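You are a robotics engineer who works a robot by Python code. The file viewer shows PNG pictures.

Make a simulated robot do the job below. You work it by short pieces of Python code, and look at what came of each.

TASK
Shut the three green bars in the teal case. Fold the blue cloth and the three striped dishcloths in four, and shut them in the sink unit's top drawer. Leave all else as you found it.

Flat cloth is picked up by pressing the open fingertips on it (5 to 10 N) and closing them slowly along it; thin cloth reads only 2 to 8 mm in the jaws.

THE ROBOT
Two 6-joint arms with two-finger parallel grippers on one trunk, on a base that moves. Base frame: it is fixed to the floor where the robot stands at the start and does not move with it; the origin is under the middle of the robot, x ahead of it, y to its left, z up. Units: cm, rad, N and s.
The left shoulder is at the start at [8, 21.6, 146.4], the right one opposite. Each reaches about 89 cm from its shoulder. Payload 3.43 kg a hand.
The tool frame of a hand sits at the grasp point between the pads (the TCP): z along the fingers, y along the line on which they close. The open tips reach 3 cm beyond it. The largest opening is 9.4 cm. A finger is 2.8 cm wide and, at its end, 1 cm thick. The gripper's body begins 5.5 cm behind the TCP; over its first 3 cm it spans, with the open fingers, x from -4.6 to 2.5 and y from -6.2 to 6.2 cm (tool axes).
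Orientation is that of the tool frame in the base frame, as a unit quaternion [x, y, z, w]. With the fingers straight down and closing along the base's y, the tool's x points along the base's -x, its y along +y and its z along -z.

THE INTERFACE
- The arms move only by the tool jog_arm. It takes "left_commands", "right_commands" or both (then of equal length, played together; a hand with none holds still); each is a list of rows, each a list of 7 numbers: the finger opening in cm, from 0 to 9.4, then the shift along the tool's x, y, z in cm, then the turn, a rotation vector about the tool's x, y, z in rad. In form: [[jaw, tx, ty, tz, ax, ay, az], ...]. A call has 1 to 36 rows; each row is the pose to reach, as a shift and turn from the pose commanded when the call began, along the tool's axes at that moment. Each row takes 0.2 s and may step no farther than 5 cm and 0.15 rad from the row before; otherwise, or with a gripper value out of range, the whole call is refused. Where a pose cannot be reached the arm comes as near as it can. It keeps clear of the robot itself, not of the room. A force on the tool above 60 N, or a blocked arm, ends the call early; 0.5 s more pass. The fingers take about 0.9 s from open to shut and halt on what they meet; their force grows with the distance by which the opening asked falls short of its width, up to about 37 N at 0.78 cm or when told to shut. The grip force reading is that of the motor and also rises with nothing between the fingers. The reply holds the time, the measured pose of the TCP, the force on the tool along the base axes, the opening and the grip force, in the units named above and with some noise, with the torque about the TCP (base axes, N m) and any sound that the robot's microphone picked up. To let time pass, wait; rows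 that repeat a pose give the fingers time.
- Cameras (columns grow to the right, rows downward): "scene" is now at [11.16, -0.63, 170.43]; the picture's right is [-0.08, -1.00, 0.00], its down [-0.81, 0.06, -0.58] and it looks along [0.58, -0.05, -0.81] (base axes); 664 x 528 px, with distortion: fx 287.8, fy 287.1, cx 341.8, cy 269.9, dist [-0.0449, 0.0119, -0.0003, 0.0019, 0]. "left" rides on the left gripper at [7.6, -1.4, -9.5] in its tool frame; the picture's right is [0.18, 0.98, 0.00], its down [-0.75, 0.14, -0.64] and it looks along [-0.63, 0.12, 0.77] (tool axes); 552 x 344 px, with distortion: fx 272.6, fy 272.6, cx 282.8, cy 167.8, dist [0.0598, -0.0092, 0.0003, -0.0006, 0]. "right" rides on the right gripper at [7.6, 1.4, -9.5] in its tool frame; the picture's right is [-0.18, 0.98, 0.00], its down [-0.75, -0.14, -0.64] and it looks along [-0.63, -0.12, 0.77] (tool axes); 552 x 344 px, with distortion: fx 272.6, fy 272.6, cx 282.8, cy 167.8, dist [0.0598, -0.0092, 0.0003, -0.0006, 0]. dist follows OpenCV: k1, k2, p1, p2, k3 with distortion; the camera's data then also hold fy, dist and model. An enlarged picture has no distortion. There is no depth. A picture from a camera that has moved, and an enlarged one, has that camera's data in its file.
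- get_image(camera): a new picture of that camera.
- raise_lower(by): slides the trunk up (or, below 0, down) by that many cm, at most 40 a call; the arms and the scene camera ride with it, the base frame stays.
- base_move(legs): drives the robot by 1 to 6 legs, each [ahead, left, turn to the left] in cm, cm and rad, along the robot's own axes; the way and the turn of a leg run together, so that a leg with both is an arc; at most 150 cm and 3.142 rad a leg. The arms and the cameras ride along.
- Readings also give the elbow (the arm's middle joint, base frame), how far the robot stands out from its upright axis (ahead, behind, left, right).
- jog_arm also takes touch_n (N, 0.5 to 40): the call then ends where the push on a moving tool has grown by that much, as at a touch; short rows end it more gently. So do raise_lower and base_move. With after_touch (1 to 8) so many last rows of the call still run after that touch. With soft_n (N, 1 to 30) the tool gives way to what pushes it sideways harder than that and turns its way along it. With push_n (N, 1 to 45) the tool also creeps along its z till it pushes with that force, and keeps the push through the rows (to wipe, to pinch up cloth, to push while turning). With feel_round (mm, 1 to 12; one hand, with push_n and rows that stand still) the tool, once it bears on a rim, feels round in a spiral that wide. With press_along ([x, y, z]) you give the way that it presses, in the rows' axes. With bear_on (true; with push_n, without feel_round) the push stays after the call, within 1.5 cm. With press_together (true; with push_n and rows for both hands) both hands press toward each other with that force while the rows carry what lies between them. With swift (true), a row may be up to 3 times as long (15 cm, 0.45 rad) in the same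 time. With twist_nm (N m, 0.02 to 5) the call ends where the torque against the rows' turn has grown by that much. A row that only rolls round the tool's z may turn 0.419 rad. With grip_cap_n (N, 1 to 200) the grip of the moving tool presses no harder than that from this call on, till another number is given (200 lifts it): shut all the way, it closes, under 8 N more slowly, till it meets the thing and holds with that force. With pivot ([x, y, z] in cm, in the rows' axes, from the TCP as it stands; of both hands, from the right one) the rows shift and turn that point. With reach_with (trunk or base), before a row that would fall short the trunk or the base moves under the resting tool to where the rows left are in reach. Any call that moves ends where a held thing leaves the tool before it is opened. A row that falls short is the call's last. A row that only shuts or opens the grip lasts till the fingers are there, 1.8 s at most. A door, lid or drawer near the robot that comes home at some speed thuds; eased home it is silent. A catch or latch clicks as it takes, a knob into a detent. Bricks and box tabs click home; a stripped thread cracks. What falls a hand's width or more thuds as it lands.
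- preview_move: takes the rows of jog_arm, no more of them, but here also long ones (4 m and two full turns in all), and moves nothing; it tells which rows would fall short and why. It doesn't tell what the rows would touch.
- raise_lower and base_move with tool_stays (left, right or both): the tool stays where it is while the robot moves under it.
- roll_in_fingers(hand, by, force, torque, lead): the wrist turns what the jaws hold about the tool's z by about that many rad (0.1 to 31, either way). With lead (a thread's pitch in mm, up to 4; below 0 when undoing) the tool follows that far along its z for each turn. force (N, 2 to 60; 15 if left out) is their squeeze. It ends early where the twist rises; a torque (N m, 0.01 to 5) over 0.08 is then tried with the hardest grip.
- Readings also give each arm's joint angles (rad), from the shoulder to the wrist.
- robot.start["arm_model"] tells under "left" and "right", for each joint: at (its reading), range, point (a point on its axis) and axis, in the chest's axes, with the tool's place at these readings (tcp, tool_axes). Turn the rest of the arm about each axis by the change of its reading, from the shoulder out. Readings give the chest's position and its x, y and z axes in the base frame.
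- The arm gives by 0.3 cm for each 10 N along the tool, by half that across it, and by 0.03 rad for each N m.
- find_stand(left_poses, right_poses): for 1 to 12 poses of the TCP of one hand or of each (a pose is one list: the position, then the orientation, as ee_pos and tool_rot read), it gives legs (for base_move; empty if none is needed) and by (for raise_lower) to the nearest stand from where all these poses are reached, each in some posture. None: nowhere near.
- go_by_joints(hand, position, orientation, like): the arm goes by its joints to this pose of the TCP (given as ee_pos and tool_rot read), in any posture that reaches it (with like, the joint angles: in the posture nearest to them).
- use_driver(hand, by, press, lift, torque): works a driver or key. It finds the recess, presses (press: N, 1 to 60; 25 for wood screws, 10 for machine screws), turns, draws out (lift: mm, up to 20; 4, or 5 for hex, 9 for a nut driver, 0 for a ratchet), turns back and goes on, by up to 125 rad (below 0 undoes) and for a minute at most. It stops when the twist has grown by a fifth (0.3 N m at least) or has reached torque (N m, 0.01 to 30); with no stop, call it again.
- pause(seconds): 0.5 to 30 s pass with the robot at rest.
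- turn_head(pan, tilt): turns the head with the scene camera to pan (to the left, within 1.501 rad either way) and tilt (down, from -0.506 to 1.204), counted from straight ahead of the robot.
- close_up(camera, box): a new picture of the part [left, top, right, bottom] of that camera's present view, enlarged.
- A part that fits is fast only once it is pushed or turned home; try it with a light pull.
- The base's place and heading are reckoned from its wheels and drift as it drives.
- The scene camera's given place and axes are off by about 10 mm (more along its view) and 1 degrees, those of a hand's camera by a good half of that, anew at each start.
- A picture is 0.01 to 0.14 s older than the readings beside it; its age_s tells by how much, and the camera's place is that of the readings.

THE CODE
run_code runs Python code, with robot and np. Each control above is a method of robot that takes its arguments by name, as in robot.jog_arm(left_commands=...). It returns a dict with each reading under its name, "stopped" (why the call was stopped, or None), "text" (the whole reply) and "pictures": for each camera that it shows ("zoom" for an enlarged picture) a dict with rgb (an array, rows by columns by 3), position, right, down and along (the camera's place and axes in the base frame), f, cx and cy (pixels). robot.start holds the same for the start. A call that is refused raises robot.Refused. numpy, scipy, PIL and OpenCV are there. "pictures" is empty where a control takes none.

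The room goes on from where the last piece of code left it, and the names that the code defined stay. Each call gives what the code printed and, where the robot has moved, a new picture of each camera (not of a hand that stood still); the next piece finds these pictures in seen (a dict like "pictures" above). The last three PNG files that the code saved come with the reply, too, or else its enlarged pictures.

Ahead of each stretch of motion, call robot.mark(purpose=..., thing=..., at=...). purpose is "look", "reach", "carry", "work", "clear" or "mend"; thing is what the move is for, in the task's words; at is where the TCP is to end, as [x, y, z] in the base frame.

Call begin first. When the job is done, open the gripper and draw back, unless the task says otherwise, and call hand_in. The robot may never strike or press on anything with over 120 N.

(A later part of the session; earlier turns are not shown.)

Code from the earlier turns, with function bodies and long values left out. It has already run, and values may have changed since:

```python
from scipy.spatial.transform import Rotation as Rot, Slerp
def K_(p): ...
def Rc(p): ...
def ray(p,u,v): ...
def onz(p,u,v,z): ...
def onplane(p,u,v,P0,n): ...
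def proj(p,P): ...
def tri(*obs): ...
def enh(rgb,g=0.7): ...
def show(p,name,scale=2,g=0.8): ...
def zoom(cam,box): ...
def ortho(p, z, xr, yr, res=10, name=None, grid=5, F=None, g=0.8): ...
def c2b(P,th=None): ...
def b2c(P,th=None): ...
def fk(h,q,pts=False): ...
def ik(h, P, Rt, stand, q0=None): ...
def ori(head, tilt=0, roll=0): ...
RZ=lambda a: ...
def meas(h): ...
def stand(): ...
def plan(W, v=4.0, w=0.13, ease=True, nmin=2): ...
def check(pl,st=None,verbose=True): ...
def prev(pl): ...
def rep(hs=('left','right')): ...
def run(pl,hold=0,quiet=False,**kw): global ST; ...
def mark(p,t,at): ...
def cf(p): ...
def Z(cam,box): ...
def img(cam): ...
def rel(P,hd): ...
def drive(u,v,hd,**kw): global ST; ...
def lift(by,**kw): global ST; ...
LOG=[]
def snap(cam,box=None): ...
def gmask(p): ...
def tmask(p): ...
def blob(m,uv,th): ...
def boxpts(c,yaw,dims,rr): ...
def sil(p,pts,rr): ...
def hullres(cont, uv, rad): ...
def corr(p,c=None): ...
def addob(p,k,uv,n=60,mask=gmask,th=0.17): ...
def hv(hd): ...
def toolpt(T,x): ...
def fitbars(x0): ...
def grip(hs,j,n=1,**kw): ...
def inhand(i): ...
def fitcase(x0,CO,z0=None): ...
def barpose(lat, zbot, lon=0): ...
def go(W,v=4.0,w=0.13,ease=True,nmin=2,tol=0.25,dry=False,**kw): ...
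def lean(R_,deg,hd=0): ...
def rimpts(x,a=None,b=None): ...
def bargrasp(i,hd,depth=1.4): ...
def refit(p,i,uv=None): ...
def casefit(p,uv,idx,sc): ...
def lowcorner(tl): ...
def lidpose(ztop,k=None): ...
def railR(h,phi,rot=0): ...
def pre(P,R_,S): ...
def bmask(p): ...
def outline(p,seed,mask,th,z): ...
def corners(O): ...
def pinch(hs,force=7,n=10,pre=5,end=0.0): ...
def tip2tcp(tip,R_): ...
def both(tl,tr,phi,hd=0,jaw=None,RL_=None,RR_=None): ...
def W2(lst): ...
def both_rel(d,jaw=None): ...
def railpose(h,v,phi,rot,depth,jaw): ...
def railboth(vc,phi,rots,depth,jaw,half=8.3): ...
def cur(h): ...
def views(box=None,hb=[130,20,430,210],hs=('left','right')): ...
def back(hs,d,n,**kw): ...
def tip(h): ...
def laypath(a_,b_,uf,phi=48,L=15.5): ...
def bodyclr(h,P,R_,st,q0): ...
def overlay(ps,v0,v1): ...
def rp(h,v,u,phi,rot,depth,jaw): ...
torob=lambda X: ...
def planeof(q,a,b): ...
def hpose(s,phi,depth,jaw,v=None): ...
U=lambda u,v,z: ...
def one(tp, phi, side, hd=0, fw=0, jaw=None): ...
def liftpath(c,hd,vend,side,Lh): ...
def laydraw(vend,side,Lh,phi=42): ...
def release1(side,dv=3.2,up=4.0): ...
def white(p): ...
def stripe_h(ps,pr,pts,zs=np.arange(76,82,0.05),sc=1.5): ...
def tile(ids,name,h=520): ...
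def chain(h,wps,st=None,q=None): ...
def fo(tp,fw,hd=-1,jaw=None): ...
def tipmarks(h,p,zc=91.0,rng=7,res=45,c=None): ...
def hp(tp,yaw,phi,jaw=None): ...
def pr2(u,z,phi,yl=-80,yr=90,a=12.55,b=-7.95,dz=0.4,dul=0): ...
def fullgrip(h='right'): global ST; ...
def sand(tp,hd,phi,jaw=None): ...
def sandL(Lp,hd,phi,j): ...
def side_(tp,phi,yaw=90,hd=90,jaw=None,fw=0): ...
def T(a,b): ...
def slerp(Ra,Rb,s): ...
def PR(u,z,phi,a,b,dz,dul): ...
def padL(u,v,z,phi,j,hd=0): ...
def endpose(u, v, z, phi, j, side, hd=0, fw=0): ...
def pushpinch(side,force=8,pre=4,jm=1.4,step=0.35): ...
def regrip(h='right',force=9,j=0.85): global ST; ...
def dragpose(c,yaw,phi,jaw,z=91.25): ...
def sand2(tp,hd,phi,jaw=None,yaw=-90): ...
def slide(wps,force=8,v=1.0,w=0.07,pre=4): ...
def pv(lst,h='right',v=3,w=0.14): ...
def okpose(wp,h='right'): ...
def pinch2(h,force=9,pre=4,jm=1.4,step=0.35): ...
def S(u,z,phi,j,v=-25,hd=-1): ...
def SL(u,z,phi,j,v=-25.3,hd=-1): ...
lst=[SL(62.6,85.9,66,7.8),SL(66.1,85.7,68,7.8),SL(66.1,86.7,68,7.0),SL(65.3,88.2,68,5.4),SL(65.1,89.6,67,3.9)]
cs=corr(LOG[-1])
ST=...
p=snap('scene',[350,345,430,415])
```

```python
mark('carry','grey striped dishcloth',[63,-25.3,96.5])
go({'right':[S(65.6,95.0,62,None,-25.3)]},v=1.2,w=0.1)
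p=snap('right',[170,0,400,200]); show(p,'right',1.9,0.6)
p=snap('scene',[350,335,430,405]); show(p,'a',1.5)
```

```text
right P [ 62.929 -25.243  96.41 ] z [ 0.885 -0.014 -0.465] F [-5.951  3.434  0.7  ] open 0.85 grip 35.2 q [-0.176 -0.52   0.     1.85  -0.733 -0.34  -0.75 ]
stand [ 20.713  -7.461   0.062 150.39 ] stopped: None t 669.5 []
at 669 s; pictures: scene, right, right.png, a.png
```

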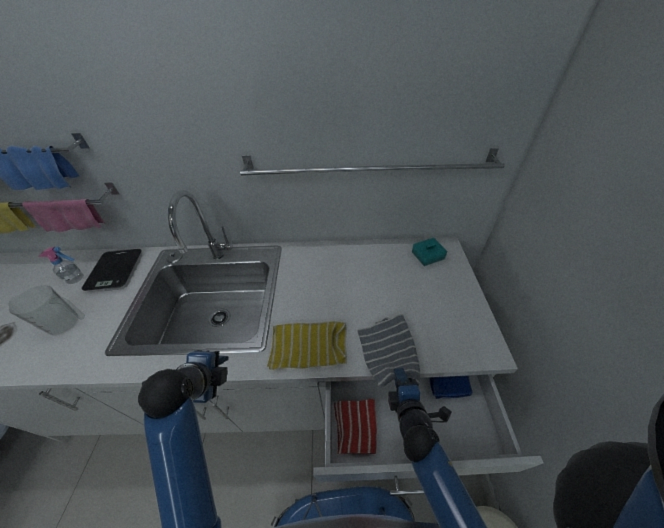

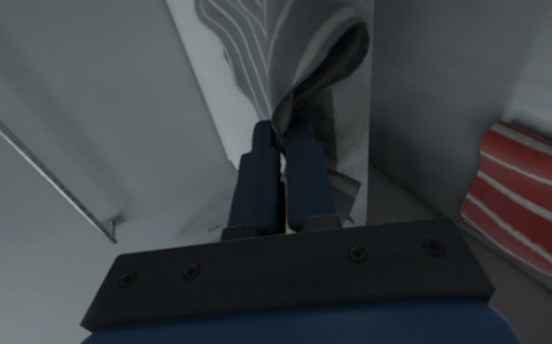

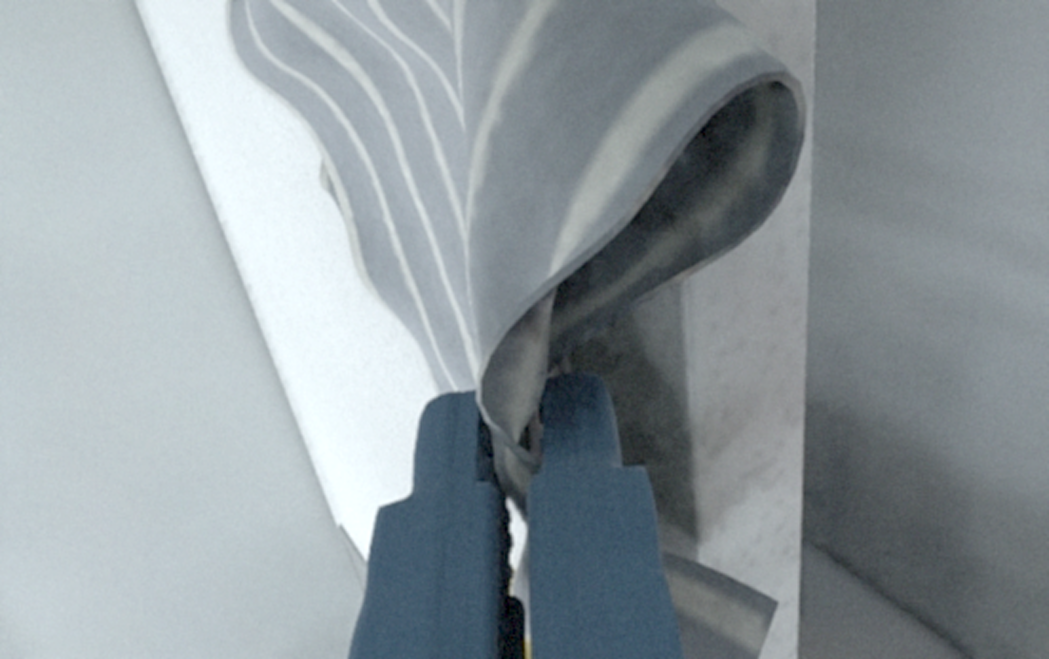

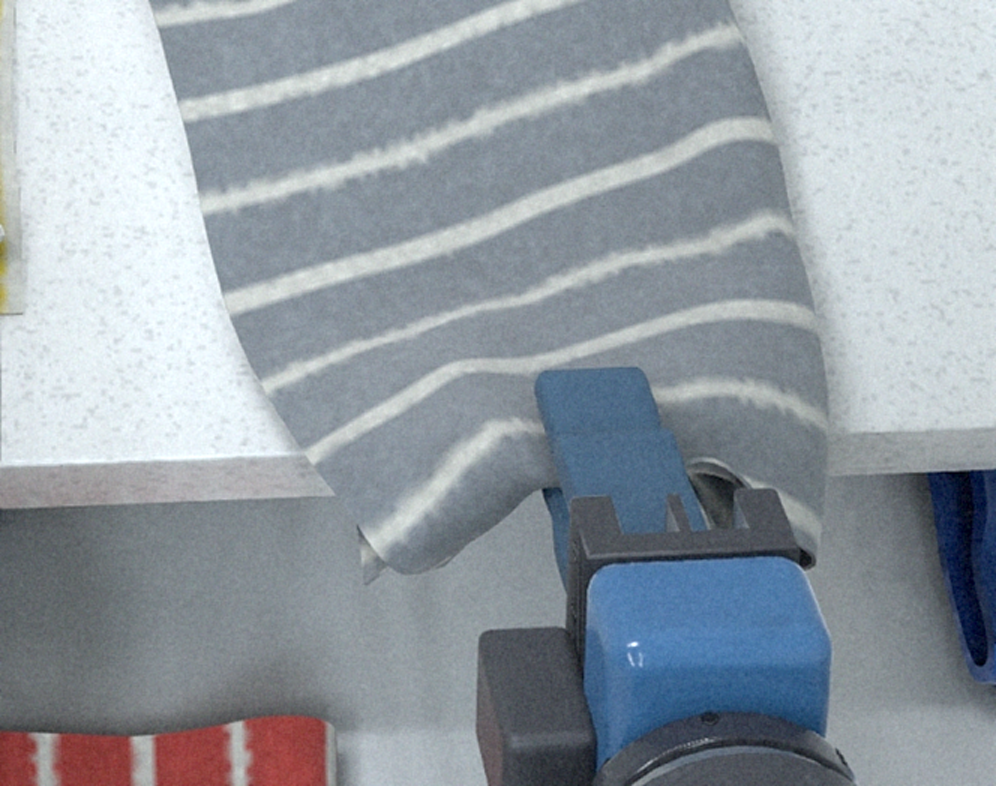

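```python
p=snap('right',[255,90,325,170]); show(p,'right0',1.6,0.5)
mark('carry','grey striped dishcloth',[67,-26,109])
go({'right':[S(67.2,100,52,None,-25.5),S(69.5,107,42,None,-26)]},v=2.0,w=0.1)
p=snap('right'); show(p,'right',1.7,0.6)
p=snap('scene',[340,295,460,415]); show(p,'a',1.5)
```

```text
right P [ 67.431 -25.969 109.31 ] z [ 0.672 -0.007 -0.741] F [-4.193  2.358  0.3  ] open 0.83 grip 34.6 q [-0.051 -0.284  0.     2.286 -0.087 -1.271 -1.452]
stand [ 20.723  -7.462   0.062 150.39 ] stopped: None t 671.4 []
at 672 s; pictures: scene, right, right0.png, right.png, a.png
```

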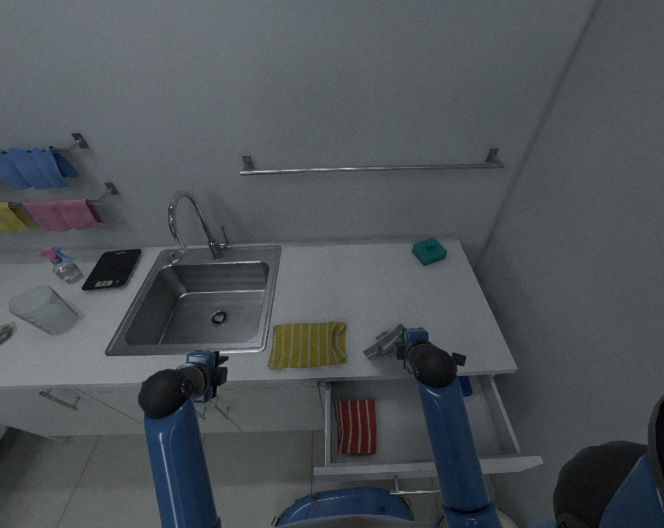

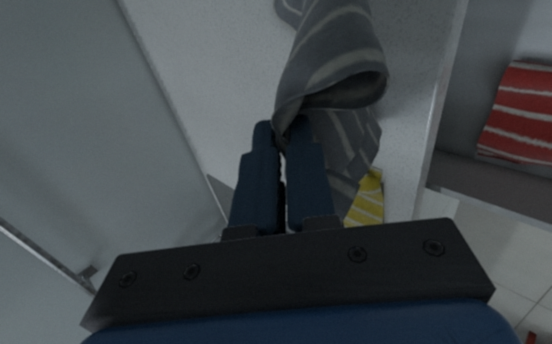

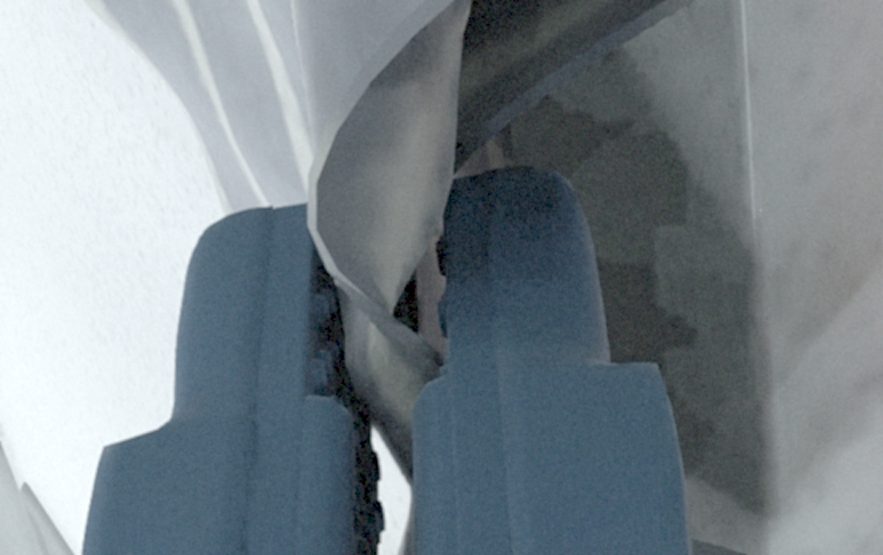

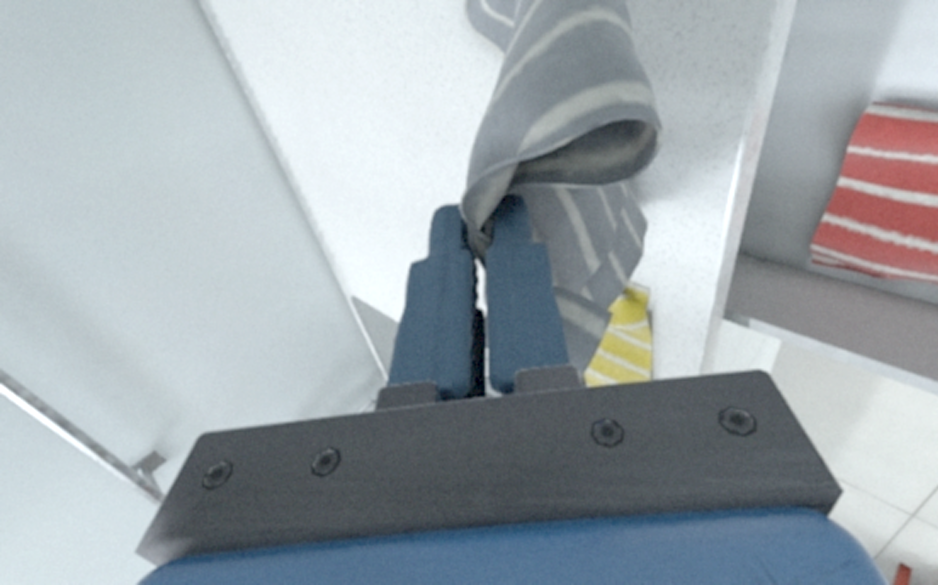

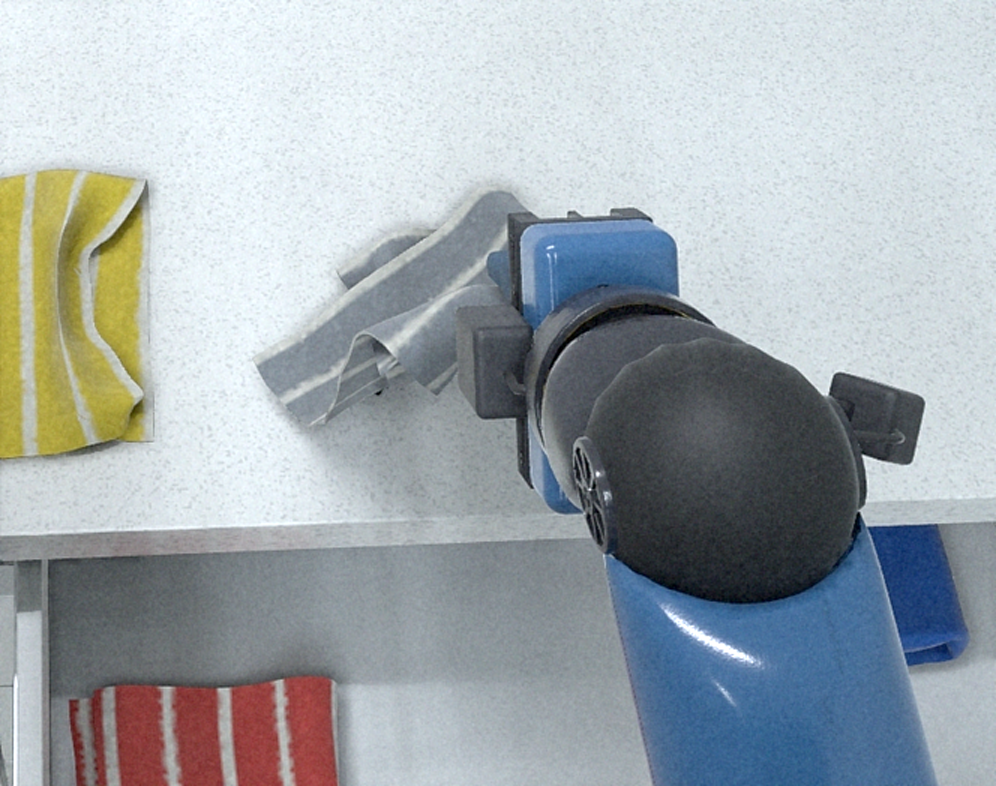

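```python
lst=[one([68.3,-27,115.6],40,-1,88),one([62,-28.5,115],38,-1,70,fw=5),one([57,-30,109.5],33,-1,35,fw=10),one([54.9,-31,102.8],30,-1,0,fw=3)]
go({'right':lst},v=2.4,w=0.11,dry=True)
mark('carry','grey striped dishcloth',lst[-1][0])
go({'right':lst},v=2.4,w=0.11)
p=snap('right'); show(p,'right',1.7,0.6)
p=snap('scene',[360,345,480,465]); show(p,'a',1.5,0.6)
```

```text
right n 21 err 2.09 row 8 wrist min -2.01 max -1.31 elbow 2.22..2.57 q end [-0.306 -0.266  0.     2.219 -0.57  -2.007  0.115]
right rows 21 ik err 2.09 max dq 0.15 q end [-0.306 -0.266  0.     2.219 -0.57  -2.007  0.115] elbow [ 24.446 -30.642 114.467] arm low over counter None cam low 113.3
right hand would fall short: row 7, 8, 9, 10, 11, 12 (row 7: joint 3 at its end (1 is at the shoulder); short by 2.3 cm and 0.087 rad; no clear posture reaches the last pose from here; it does with the base 7.1 cm ahead and 7.1 to the left; it does with the tool turned by [0.262, 0.052, 0.017] rad about the base axes; with reach_with the robot looks for a place from which the rows are in reach)
Traceback (most recent call last):
  File "code251", line 4, in <module>
    go({'right':lst},v=2.4,w=0.11)
    ~~^^^^^^^^^^^^^^^^^^^^^^^^^^^^
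  File "code23", line 10, in go
    elif max(E)>tol: raise RuntimeError('%s out of reach: %.2f at row %d of %d, q %s'%(h,max(E),np.argmax(E),len(E),Q[int(np.argmax(E))]))
                     ^^^^^^^^^^^^^^^^^^^^^^^^^^^^^^^^^^^^^^^^^^^^^^^^^^^^^^^^^^^^^^^^^^^^^^^^^^^^^^^^^^^^^^^^^^^^^^^^^^^^^^^^^^^^^^^^^^^^^
RuntimeError: right out of reach: 2.09 at row 8 of 21, q [-0.195 -0.329  0.     2.566 -0.361 -1.675 -0.993]
at 672 s; pictures: scene
```

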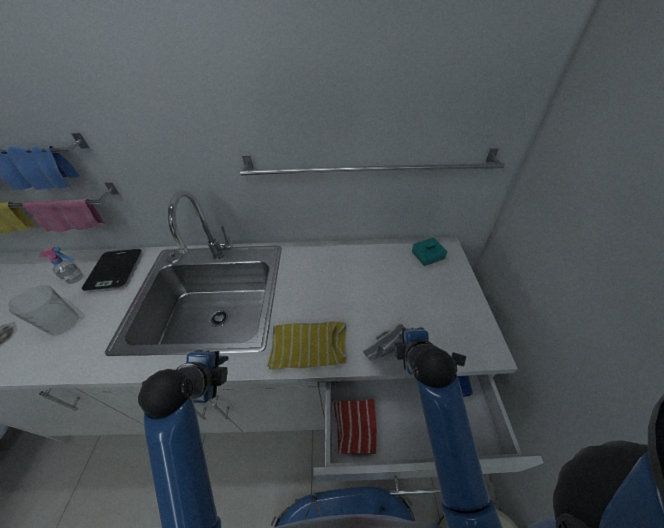

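```python
lst=[one([67.3,-27,112.8],38,-1,88),one([62.3,-28,110.8],34,-1,76,fw=3),one([57.8,-30,107],32,-1,38,fw=7),one([54.9,-31.5,102.6],30,-1,0,fw=3.5)]
go({'right':lst},v=2.2,w=0.11,dry=True)
mark('carry','grey striped dishcloth',lst[-1][0])
go({'right':lst},v=2.2,w=0.11)
p=snap('right'); show(p,'right',1.7,0.6)
p=snap('scene',[360,345,480,465]); show(p,'a',1.5,0.6)
```

```text
right n 20 err 0.17 row 19 wrist min -2.01 max -1.31 elbow 2.22..2.53 q end [-0.293 -0.267  0.     2.219 -0.572 -2.007  0.104]
right rows 20 ik err 0.17 max dq 0.14 q end [-0.293 -0.267  0.     2.219 -0.572 -2.007  0.104] elbow [ 24.399 -30.577 114.47 ] arm low over counter None cam low 113.0
every row is in reach
right P [ 54.682 -30.048 105.19 ] z [ 0.066 -0.498 -0.865] F [-2.512  2.102  0.   ] open 0.78 grip 32.7 q [-0.293 -0.265  0.     2.22  -0.572 -2.012  0.099]
stand [ 20.702  -7.469   0.062 150.39 ] stopped: None t 676.1 []
at 677 s; pictures: scene, right, right.png, a.png
```

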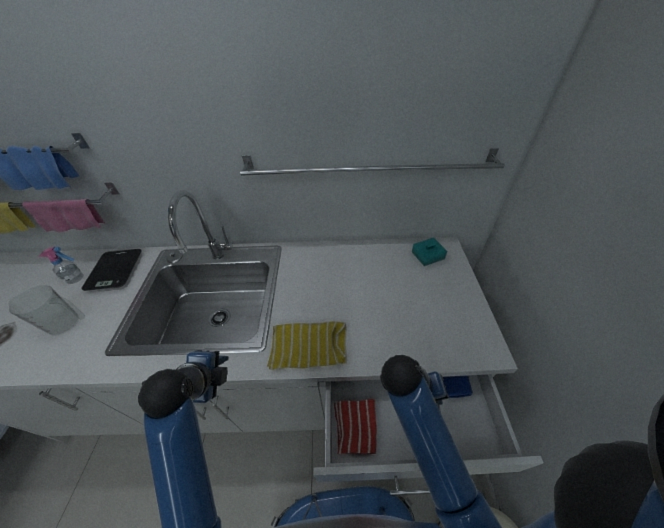

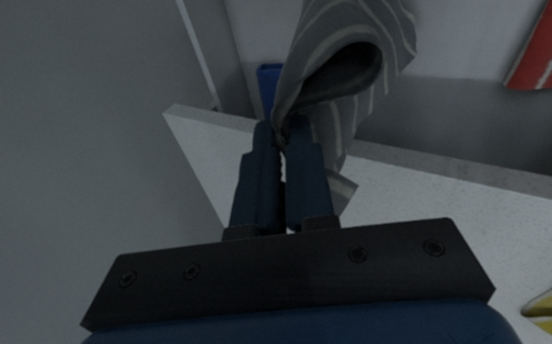

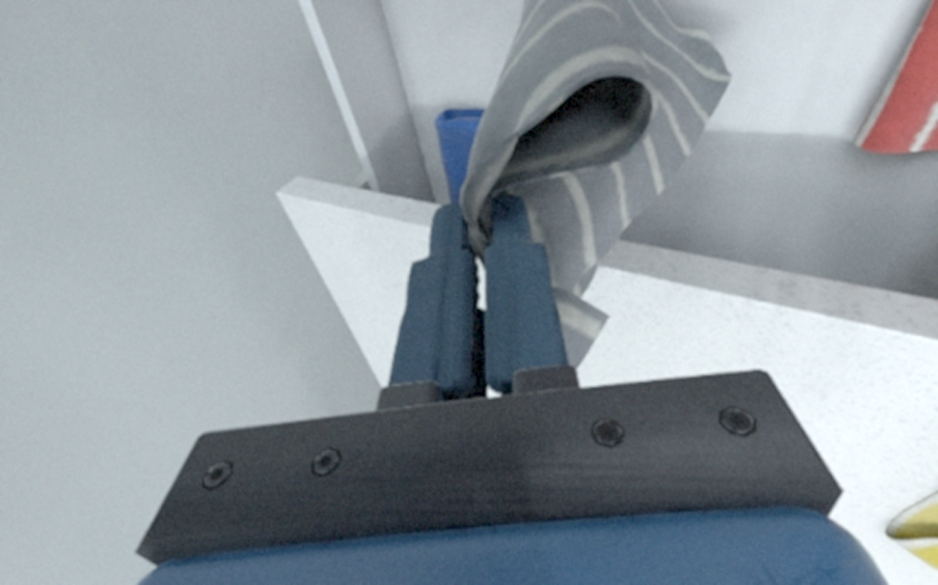

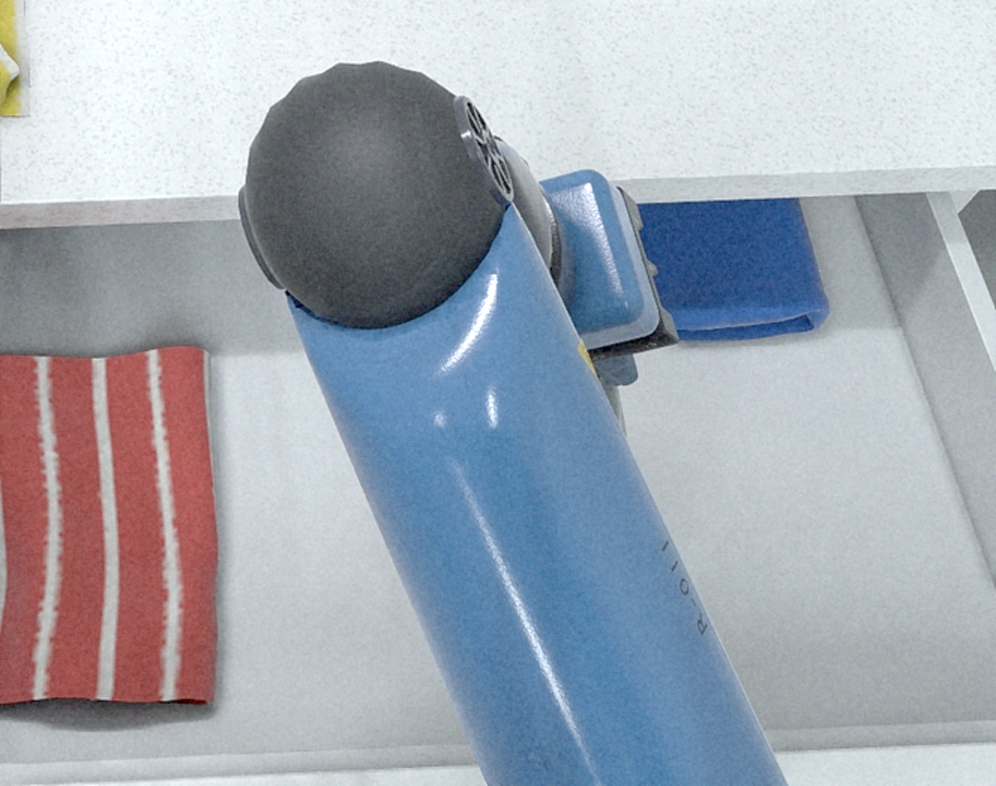

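```python
lst=[one([54.9,-34.5,99.9],30,-1,0,fw=2),one([54.9,-41,98.2],28,-1,-1,fw=0),one([54.9,-47,96.0],26,-1,-1),one([54.9,-51.5,93.3],24,-1,-1)]
mark('work','grey striped dishcloth',lst[-1][0])
go({'right':lst},v=2.0,w=0.08)
p=snap('right'); show(p,'right',1.7,0.6)
p=snap('scene',[400,350,540,470]); show(p,'a',1.5,0.6)
```

```text
right P [ 54.992 -50.345  95.96 ] z [-0.003 -0.412 -0.911] F [-2.433 -0.034 -1.2  ] open 0.32 grip 16.3 q [ 0.553 -0.201  0.     1.902 -0.374 -1.501 -0.487]
stand [ 20.72   -7.482   0.062 150.39 ] stopped: None t 679.6 []
at 680 s; pictures: scene, right, right.png, a.png
```

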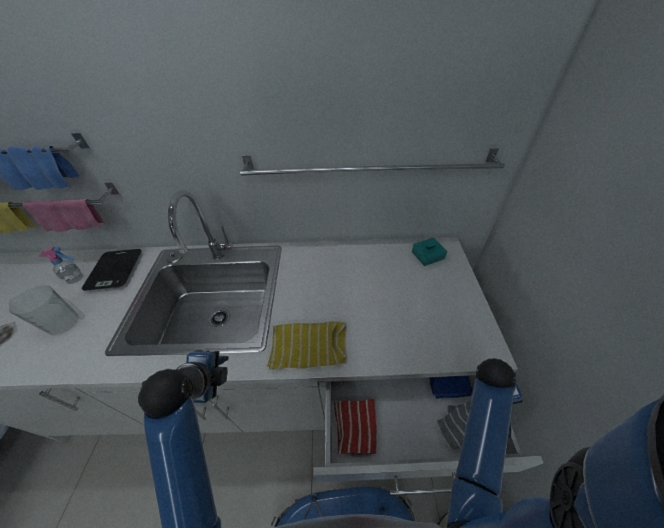

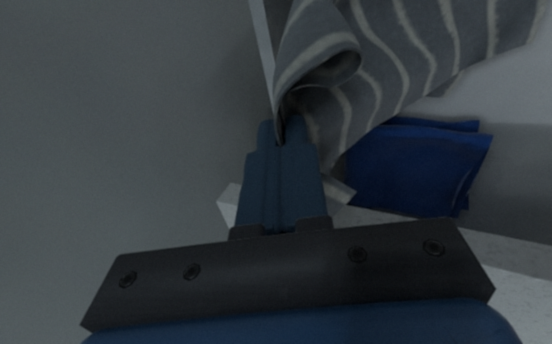

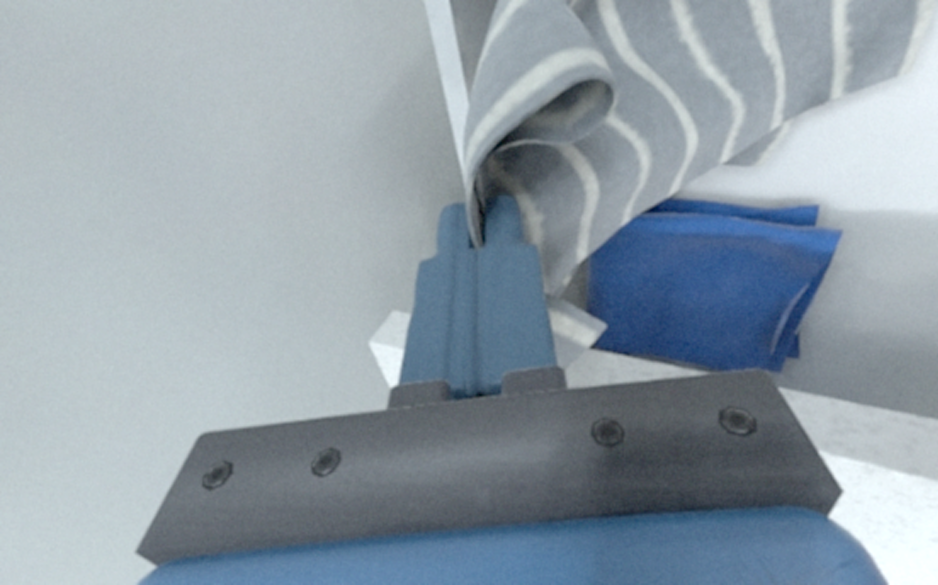

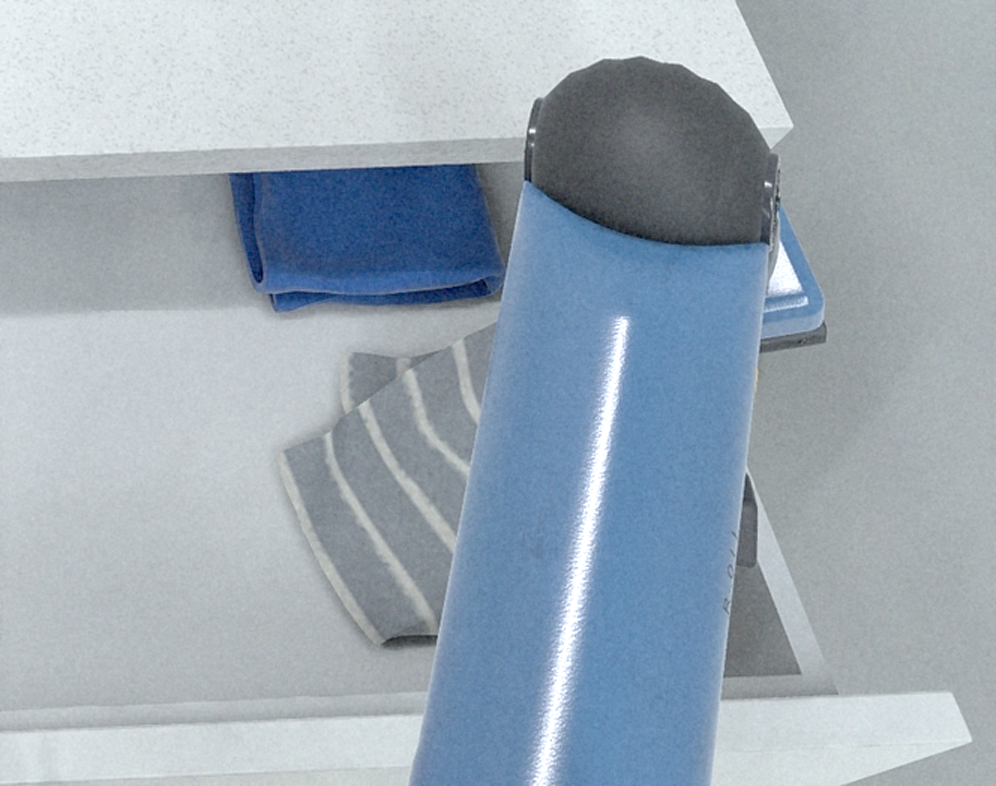

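```python
p=snap('right',[240,30,400,220]); show(p,'right',2,0.5)
cs=corr(LOG[-2]); im=ortho(cs,76.6,(44,68),(-58,-32),res=32,name='a',grid=2,g=0.6)
```

```text
at 680 s; pictures: right.png, a.png
```

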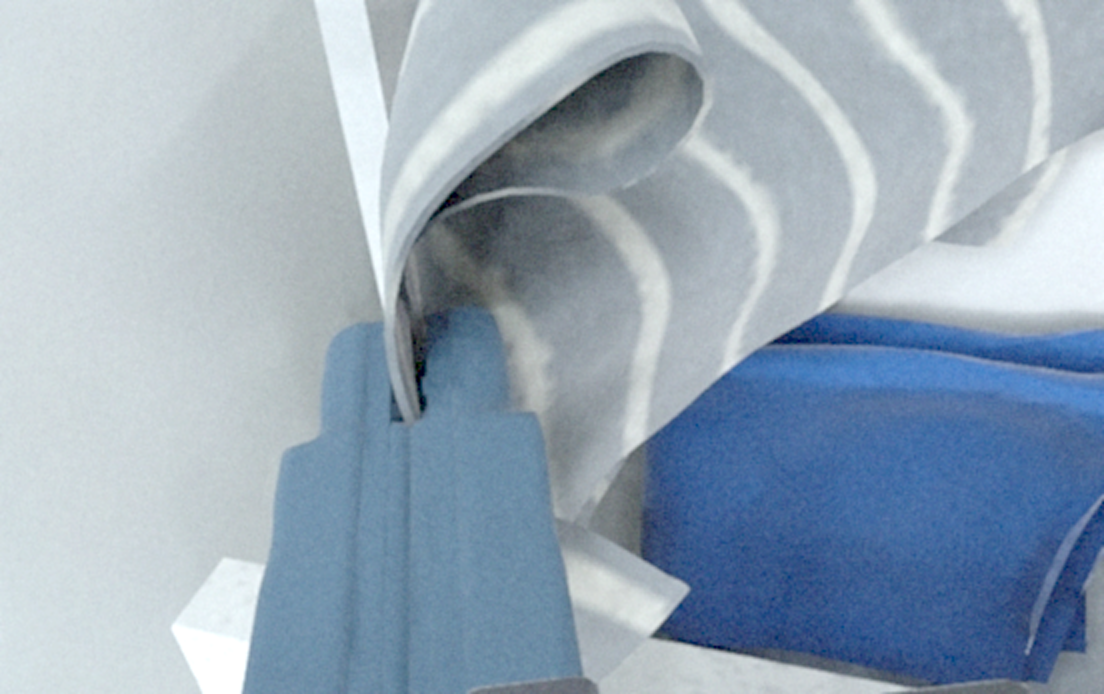

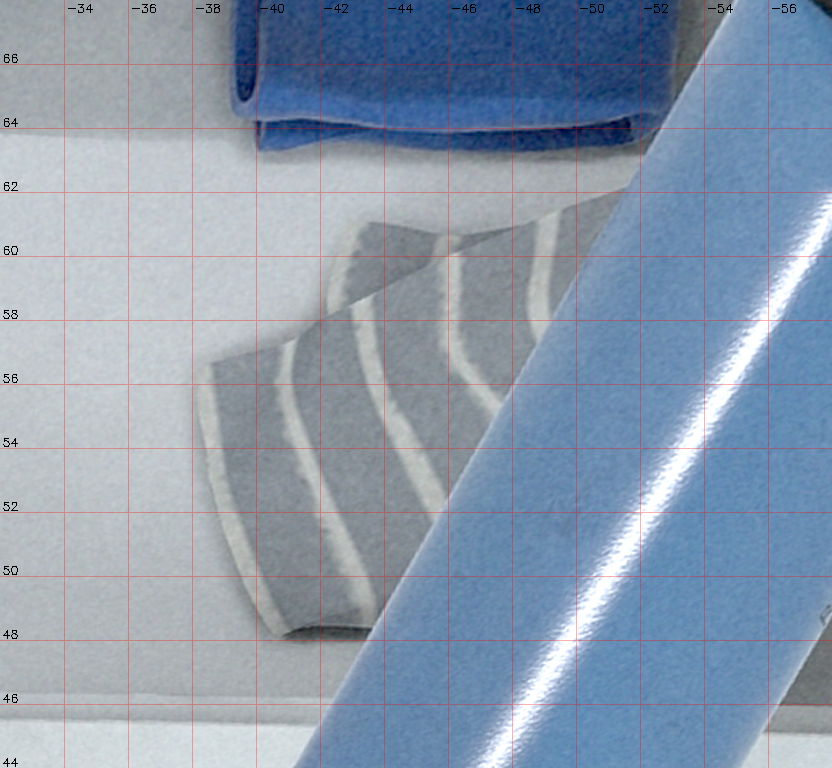

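```python
lst=[one([55,-46,100],27,-1,0),one([56,-37,104.5],30,-1,12,fw=5),one([59,-30,108.5],32,-1,48,fw=6),one([64,-26,112.5],34,-1,80,fw=2),one([69.5,-24.5,117],36,-1,90),one([74,-24,119],38,-1,90)]
go({'right':lst},v=2.6,w=0.11,dry=True)
mark('mend','grey striped dishcloth',lst[-1][0])
go({'right':lst},v=2.6,w=0.11)
p=snap('right'); show(p,'right',1.7,0.6)
p=snap('scene',[340,275,460,395]); show(p,'a',1.6)
p=snap('left'); show(p,'left',1.5)
```

```text
right n 26 err 0.00 row 0 wrist min -1.83 max -1.53 elbow 1.93..2.52 q end [-0.09   0.104  0.     2.376 -0.096 -1.821 -1.475]
right rows 26 ik err 0.00 max dq 0.12 q end [-0.09   0.104  0.     2.376 -0.096 -1.821 -1.475] elbow [ 37.369 -27.39  114.745] arm low over counter None cam low 105.3
every row is in reach
right P [ 72.034 -23.969 121.43 ] z [ 0.618  0.002 -0.786] F [-4.546  4.03   0.6  ] open 0.35 grip 16.7 q [-0.089  0.101  0.     2.382 -0.094 -1.822 -1.48 ]
stand [ 20.702  -7.469   0.062 150.39 ] stopped: None t 686.0 []
at 687 s; pictures: scene, right, right.png, a.png, left.png
```

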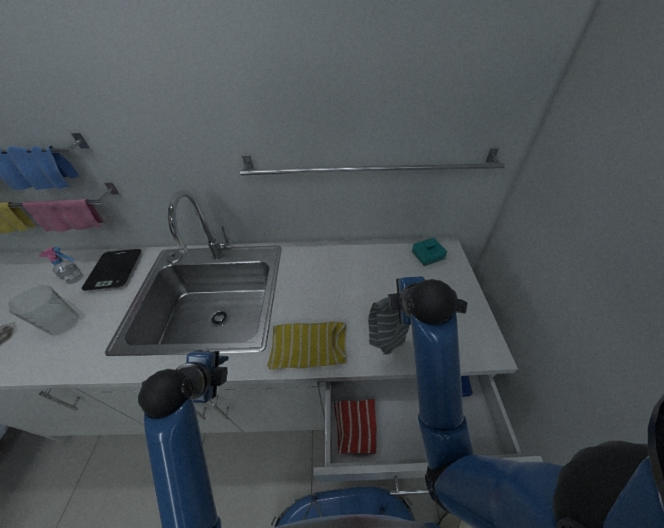

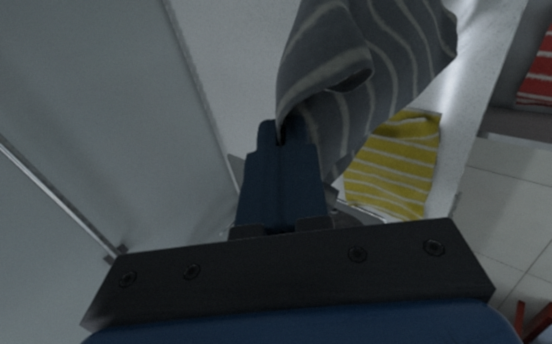

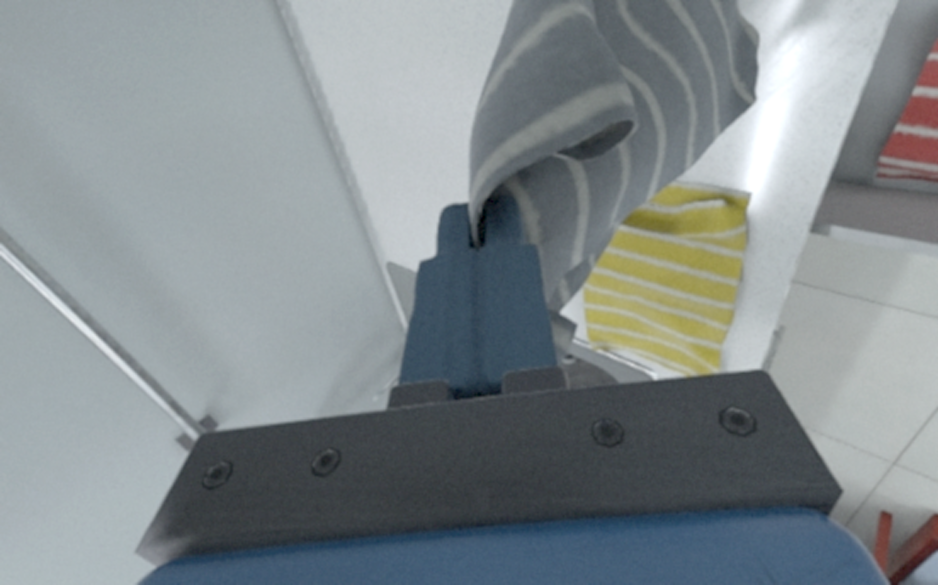

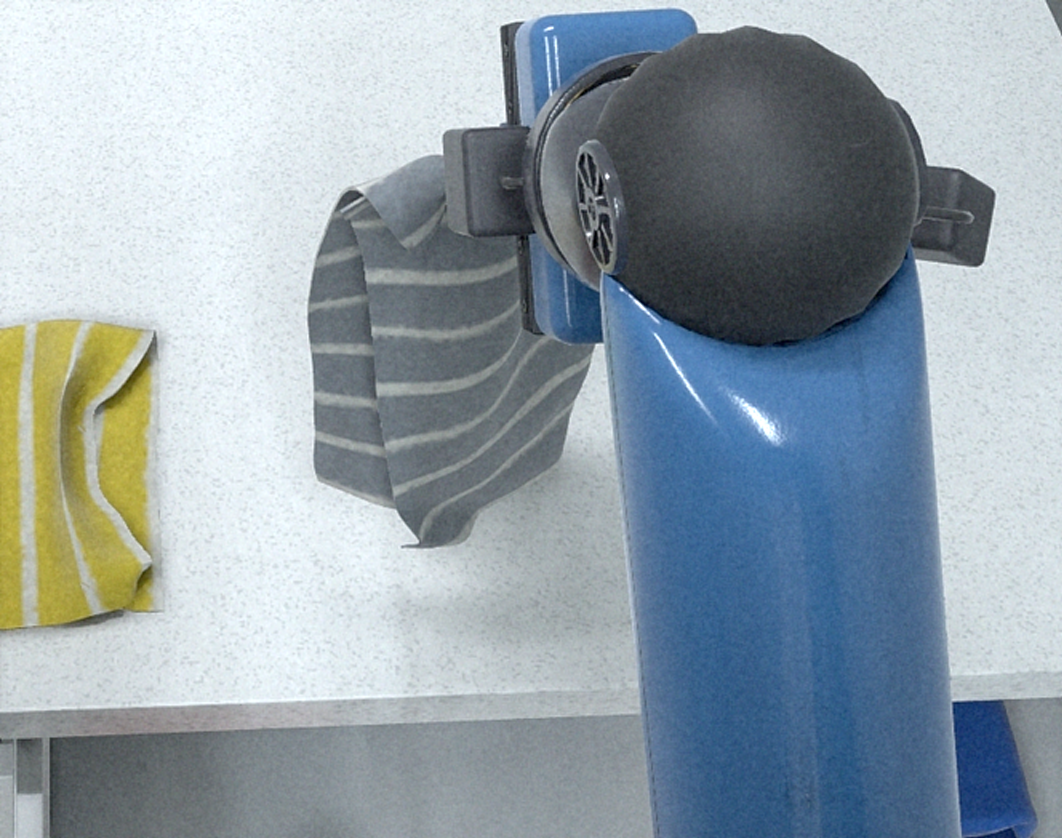

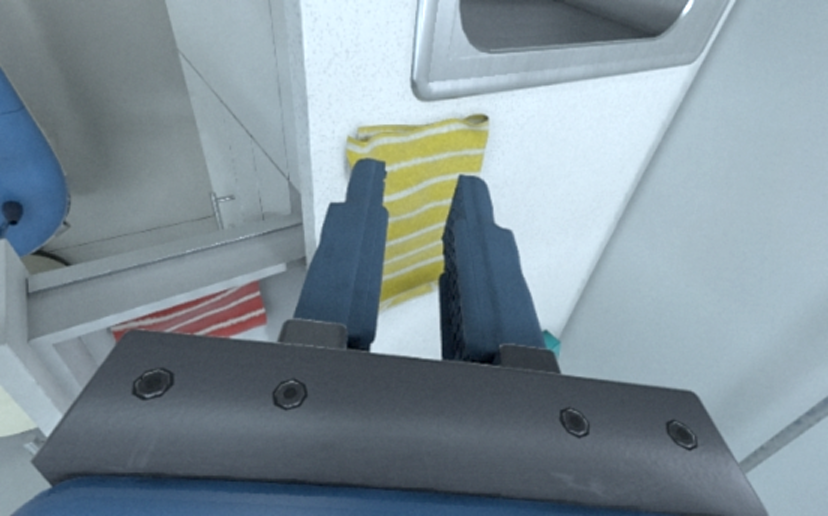

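```python
ps=snap('scene',[367,288,407,328]); show(ps,'a',1.6,0.7)
pr=snap('right',[290,120,390,220]); show(pr,'right',1.8,0.6)
cr,cs=corr(LOG[-5]),corr(LOG[-4])
print('TL',tri((cs,408/1.6,250/1.6),(cr,576/1.7,325/1.7)))
print('near bottom',tri((cs,402/1.6,547/1.6),(cr,756/1.7,100/1.7)))
```

```text
TL (array([ 71.663, -19.259, 117.362]), [0.04, 0.04])
near bottom (array([ 70.622, -20.703,  97.257]), [0.26, 0.26])
at 688 s; pictures: a.png, right.png
```

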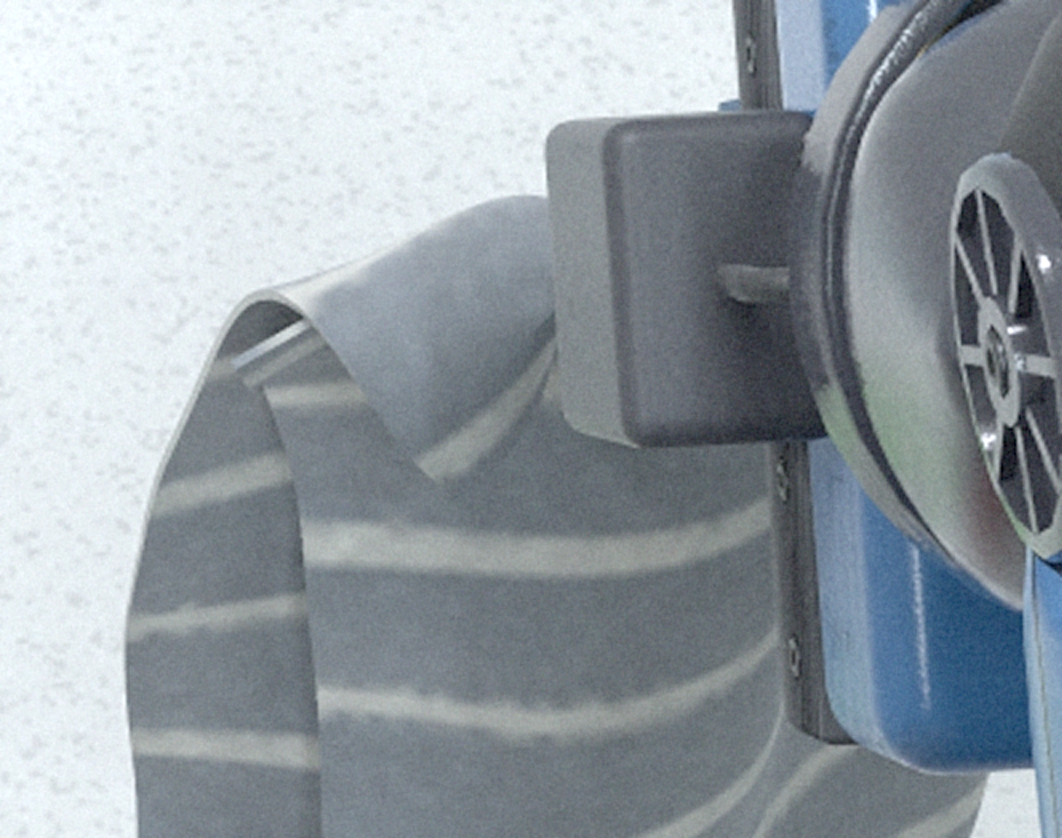

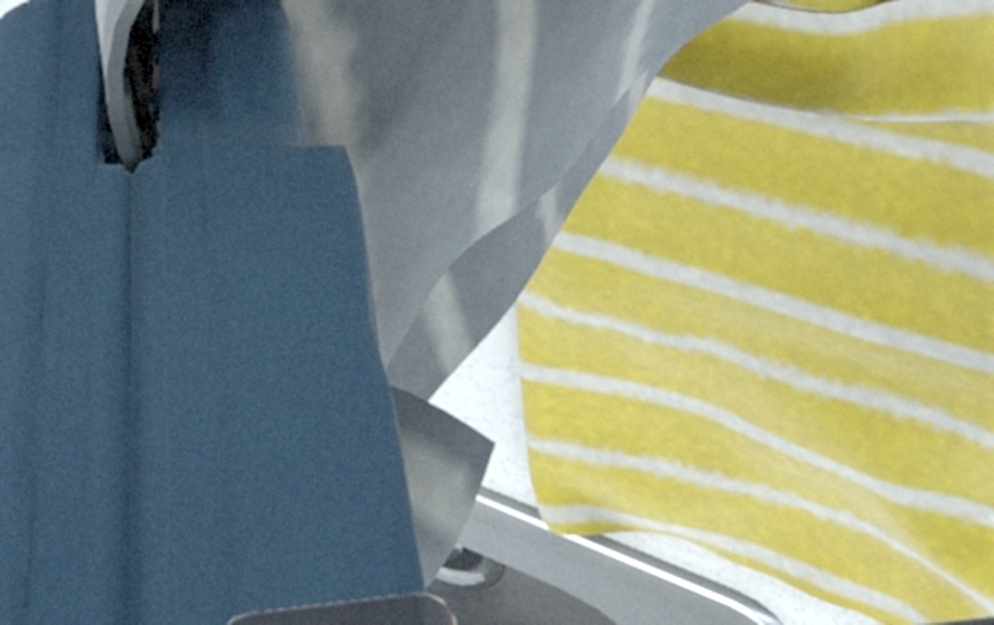

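```python
def SLf(tp,hd,phi,j,roll=0):
    R_=lean(ori(-90+hd,0),phi,hd)@Rot.from_euler('z',roll,degrees=True).as_matrix(); return (tip2tcp(tp,R_),R_,j)
lst=[SLf([66,6,113],-22,52,3),SLf([68,-8,116.5],-48,73,4),SLf([69.6,-14.3,117],-55,80,4.2)]
go({'left':lst},v=3,w=0.12,dry=True)
mark('mend','grey striped dishcloth',lst[-1][0])
go({'left':lst},v=3,w=0.12)
pl_=snap('left'); show(pl_,'left0',1.5,0.7)
pl_=snap('left',[190,30,400,210]); show(pl_,'left',2,0.7)
ps=snap('scene',[350,283,410,343]); show(ps,'a',1.5,0.7)
```

```text
left n 14 err 0.00 row 0 wrist min -1.56 max -0.81 elbow 2.03..2.43 q end [-0.39  -0.117  0.     2.027  0.935 -0.807 -2.45 ]
left rows 14 ik err 0.00 max dq 0.12 q end [-0.39  -0.117  0.     2.027  0.935 -0.807 -2.45 ] elbow [ 26.817  14.718 113.982] arm low over counter None cam low 119.2
every row is in reach
left P [ 67.849 -11.922 117.48 ] z [ 0.562 -0.808 -0.175] F [ 0.337 -1.771  4.5  ] open 4.0 grip 0.2 q [-0.391 -0.117  0.     2.028  0.935 -0.812 -2.447]
stand [ 20.722  -7.472   0.062 150.39 ] stopped: None t 691.3 []
at 691 s; pictures: scene, left, left0.png, left.png, a.png
```

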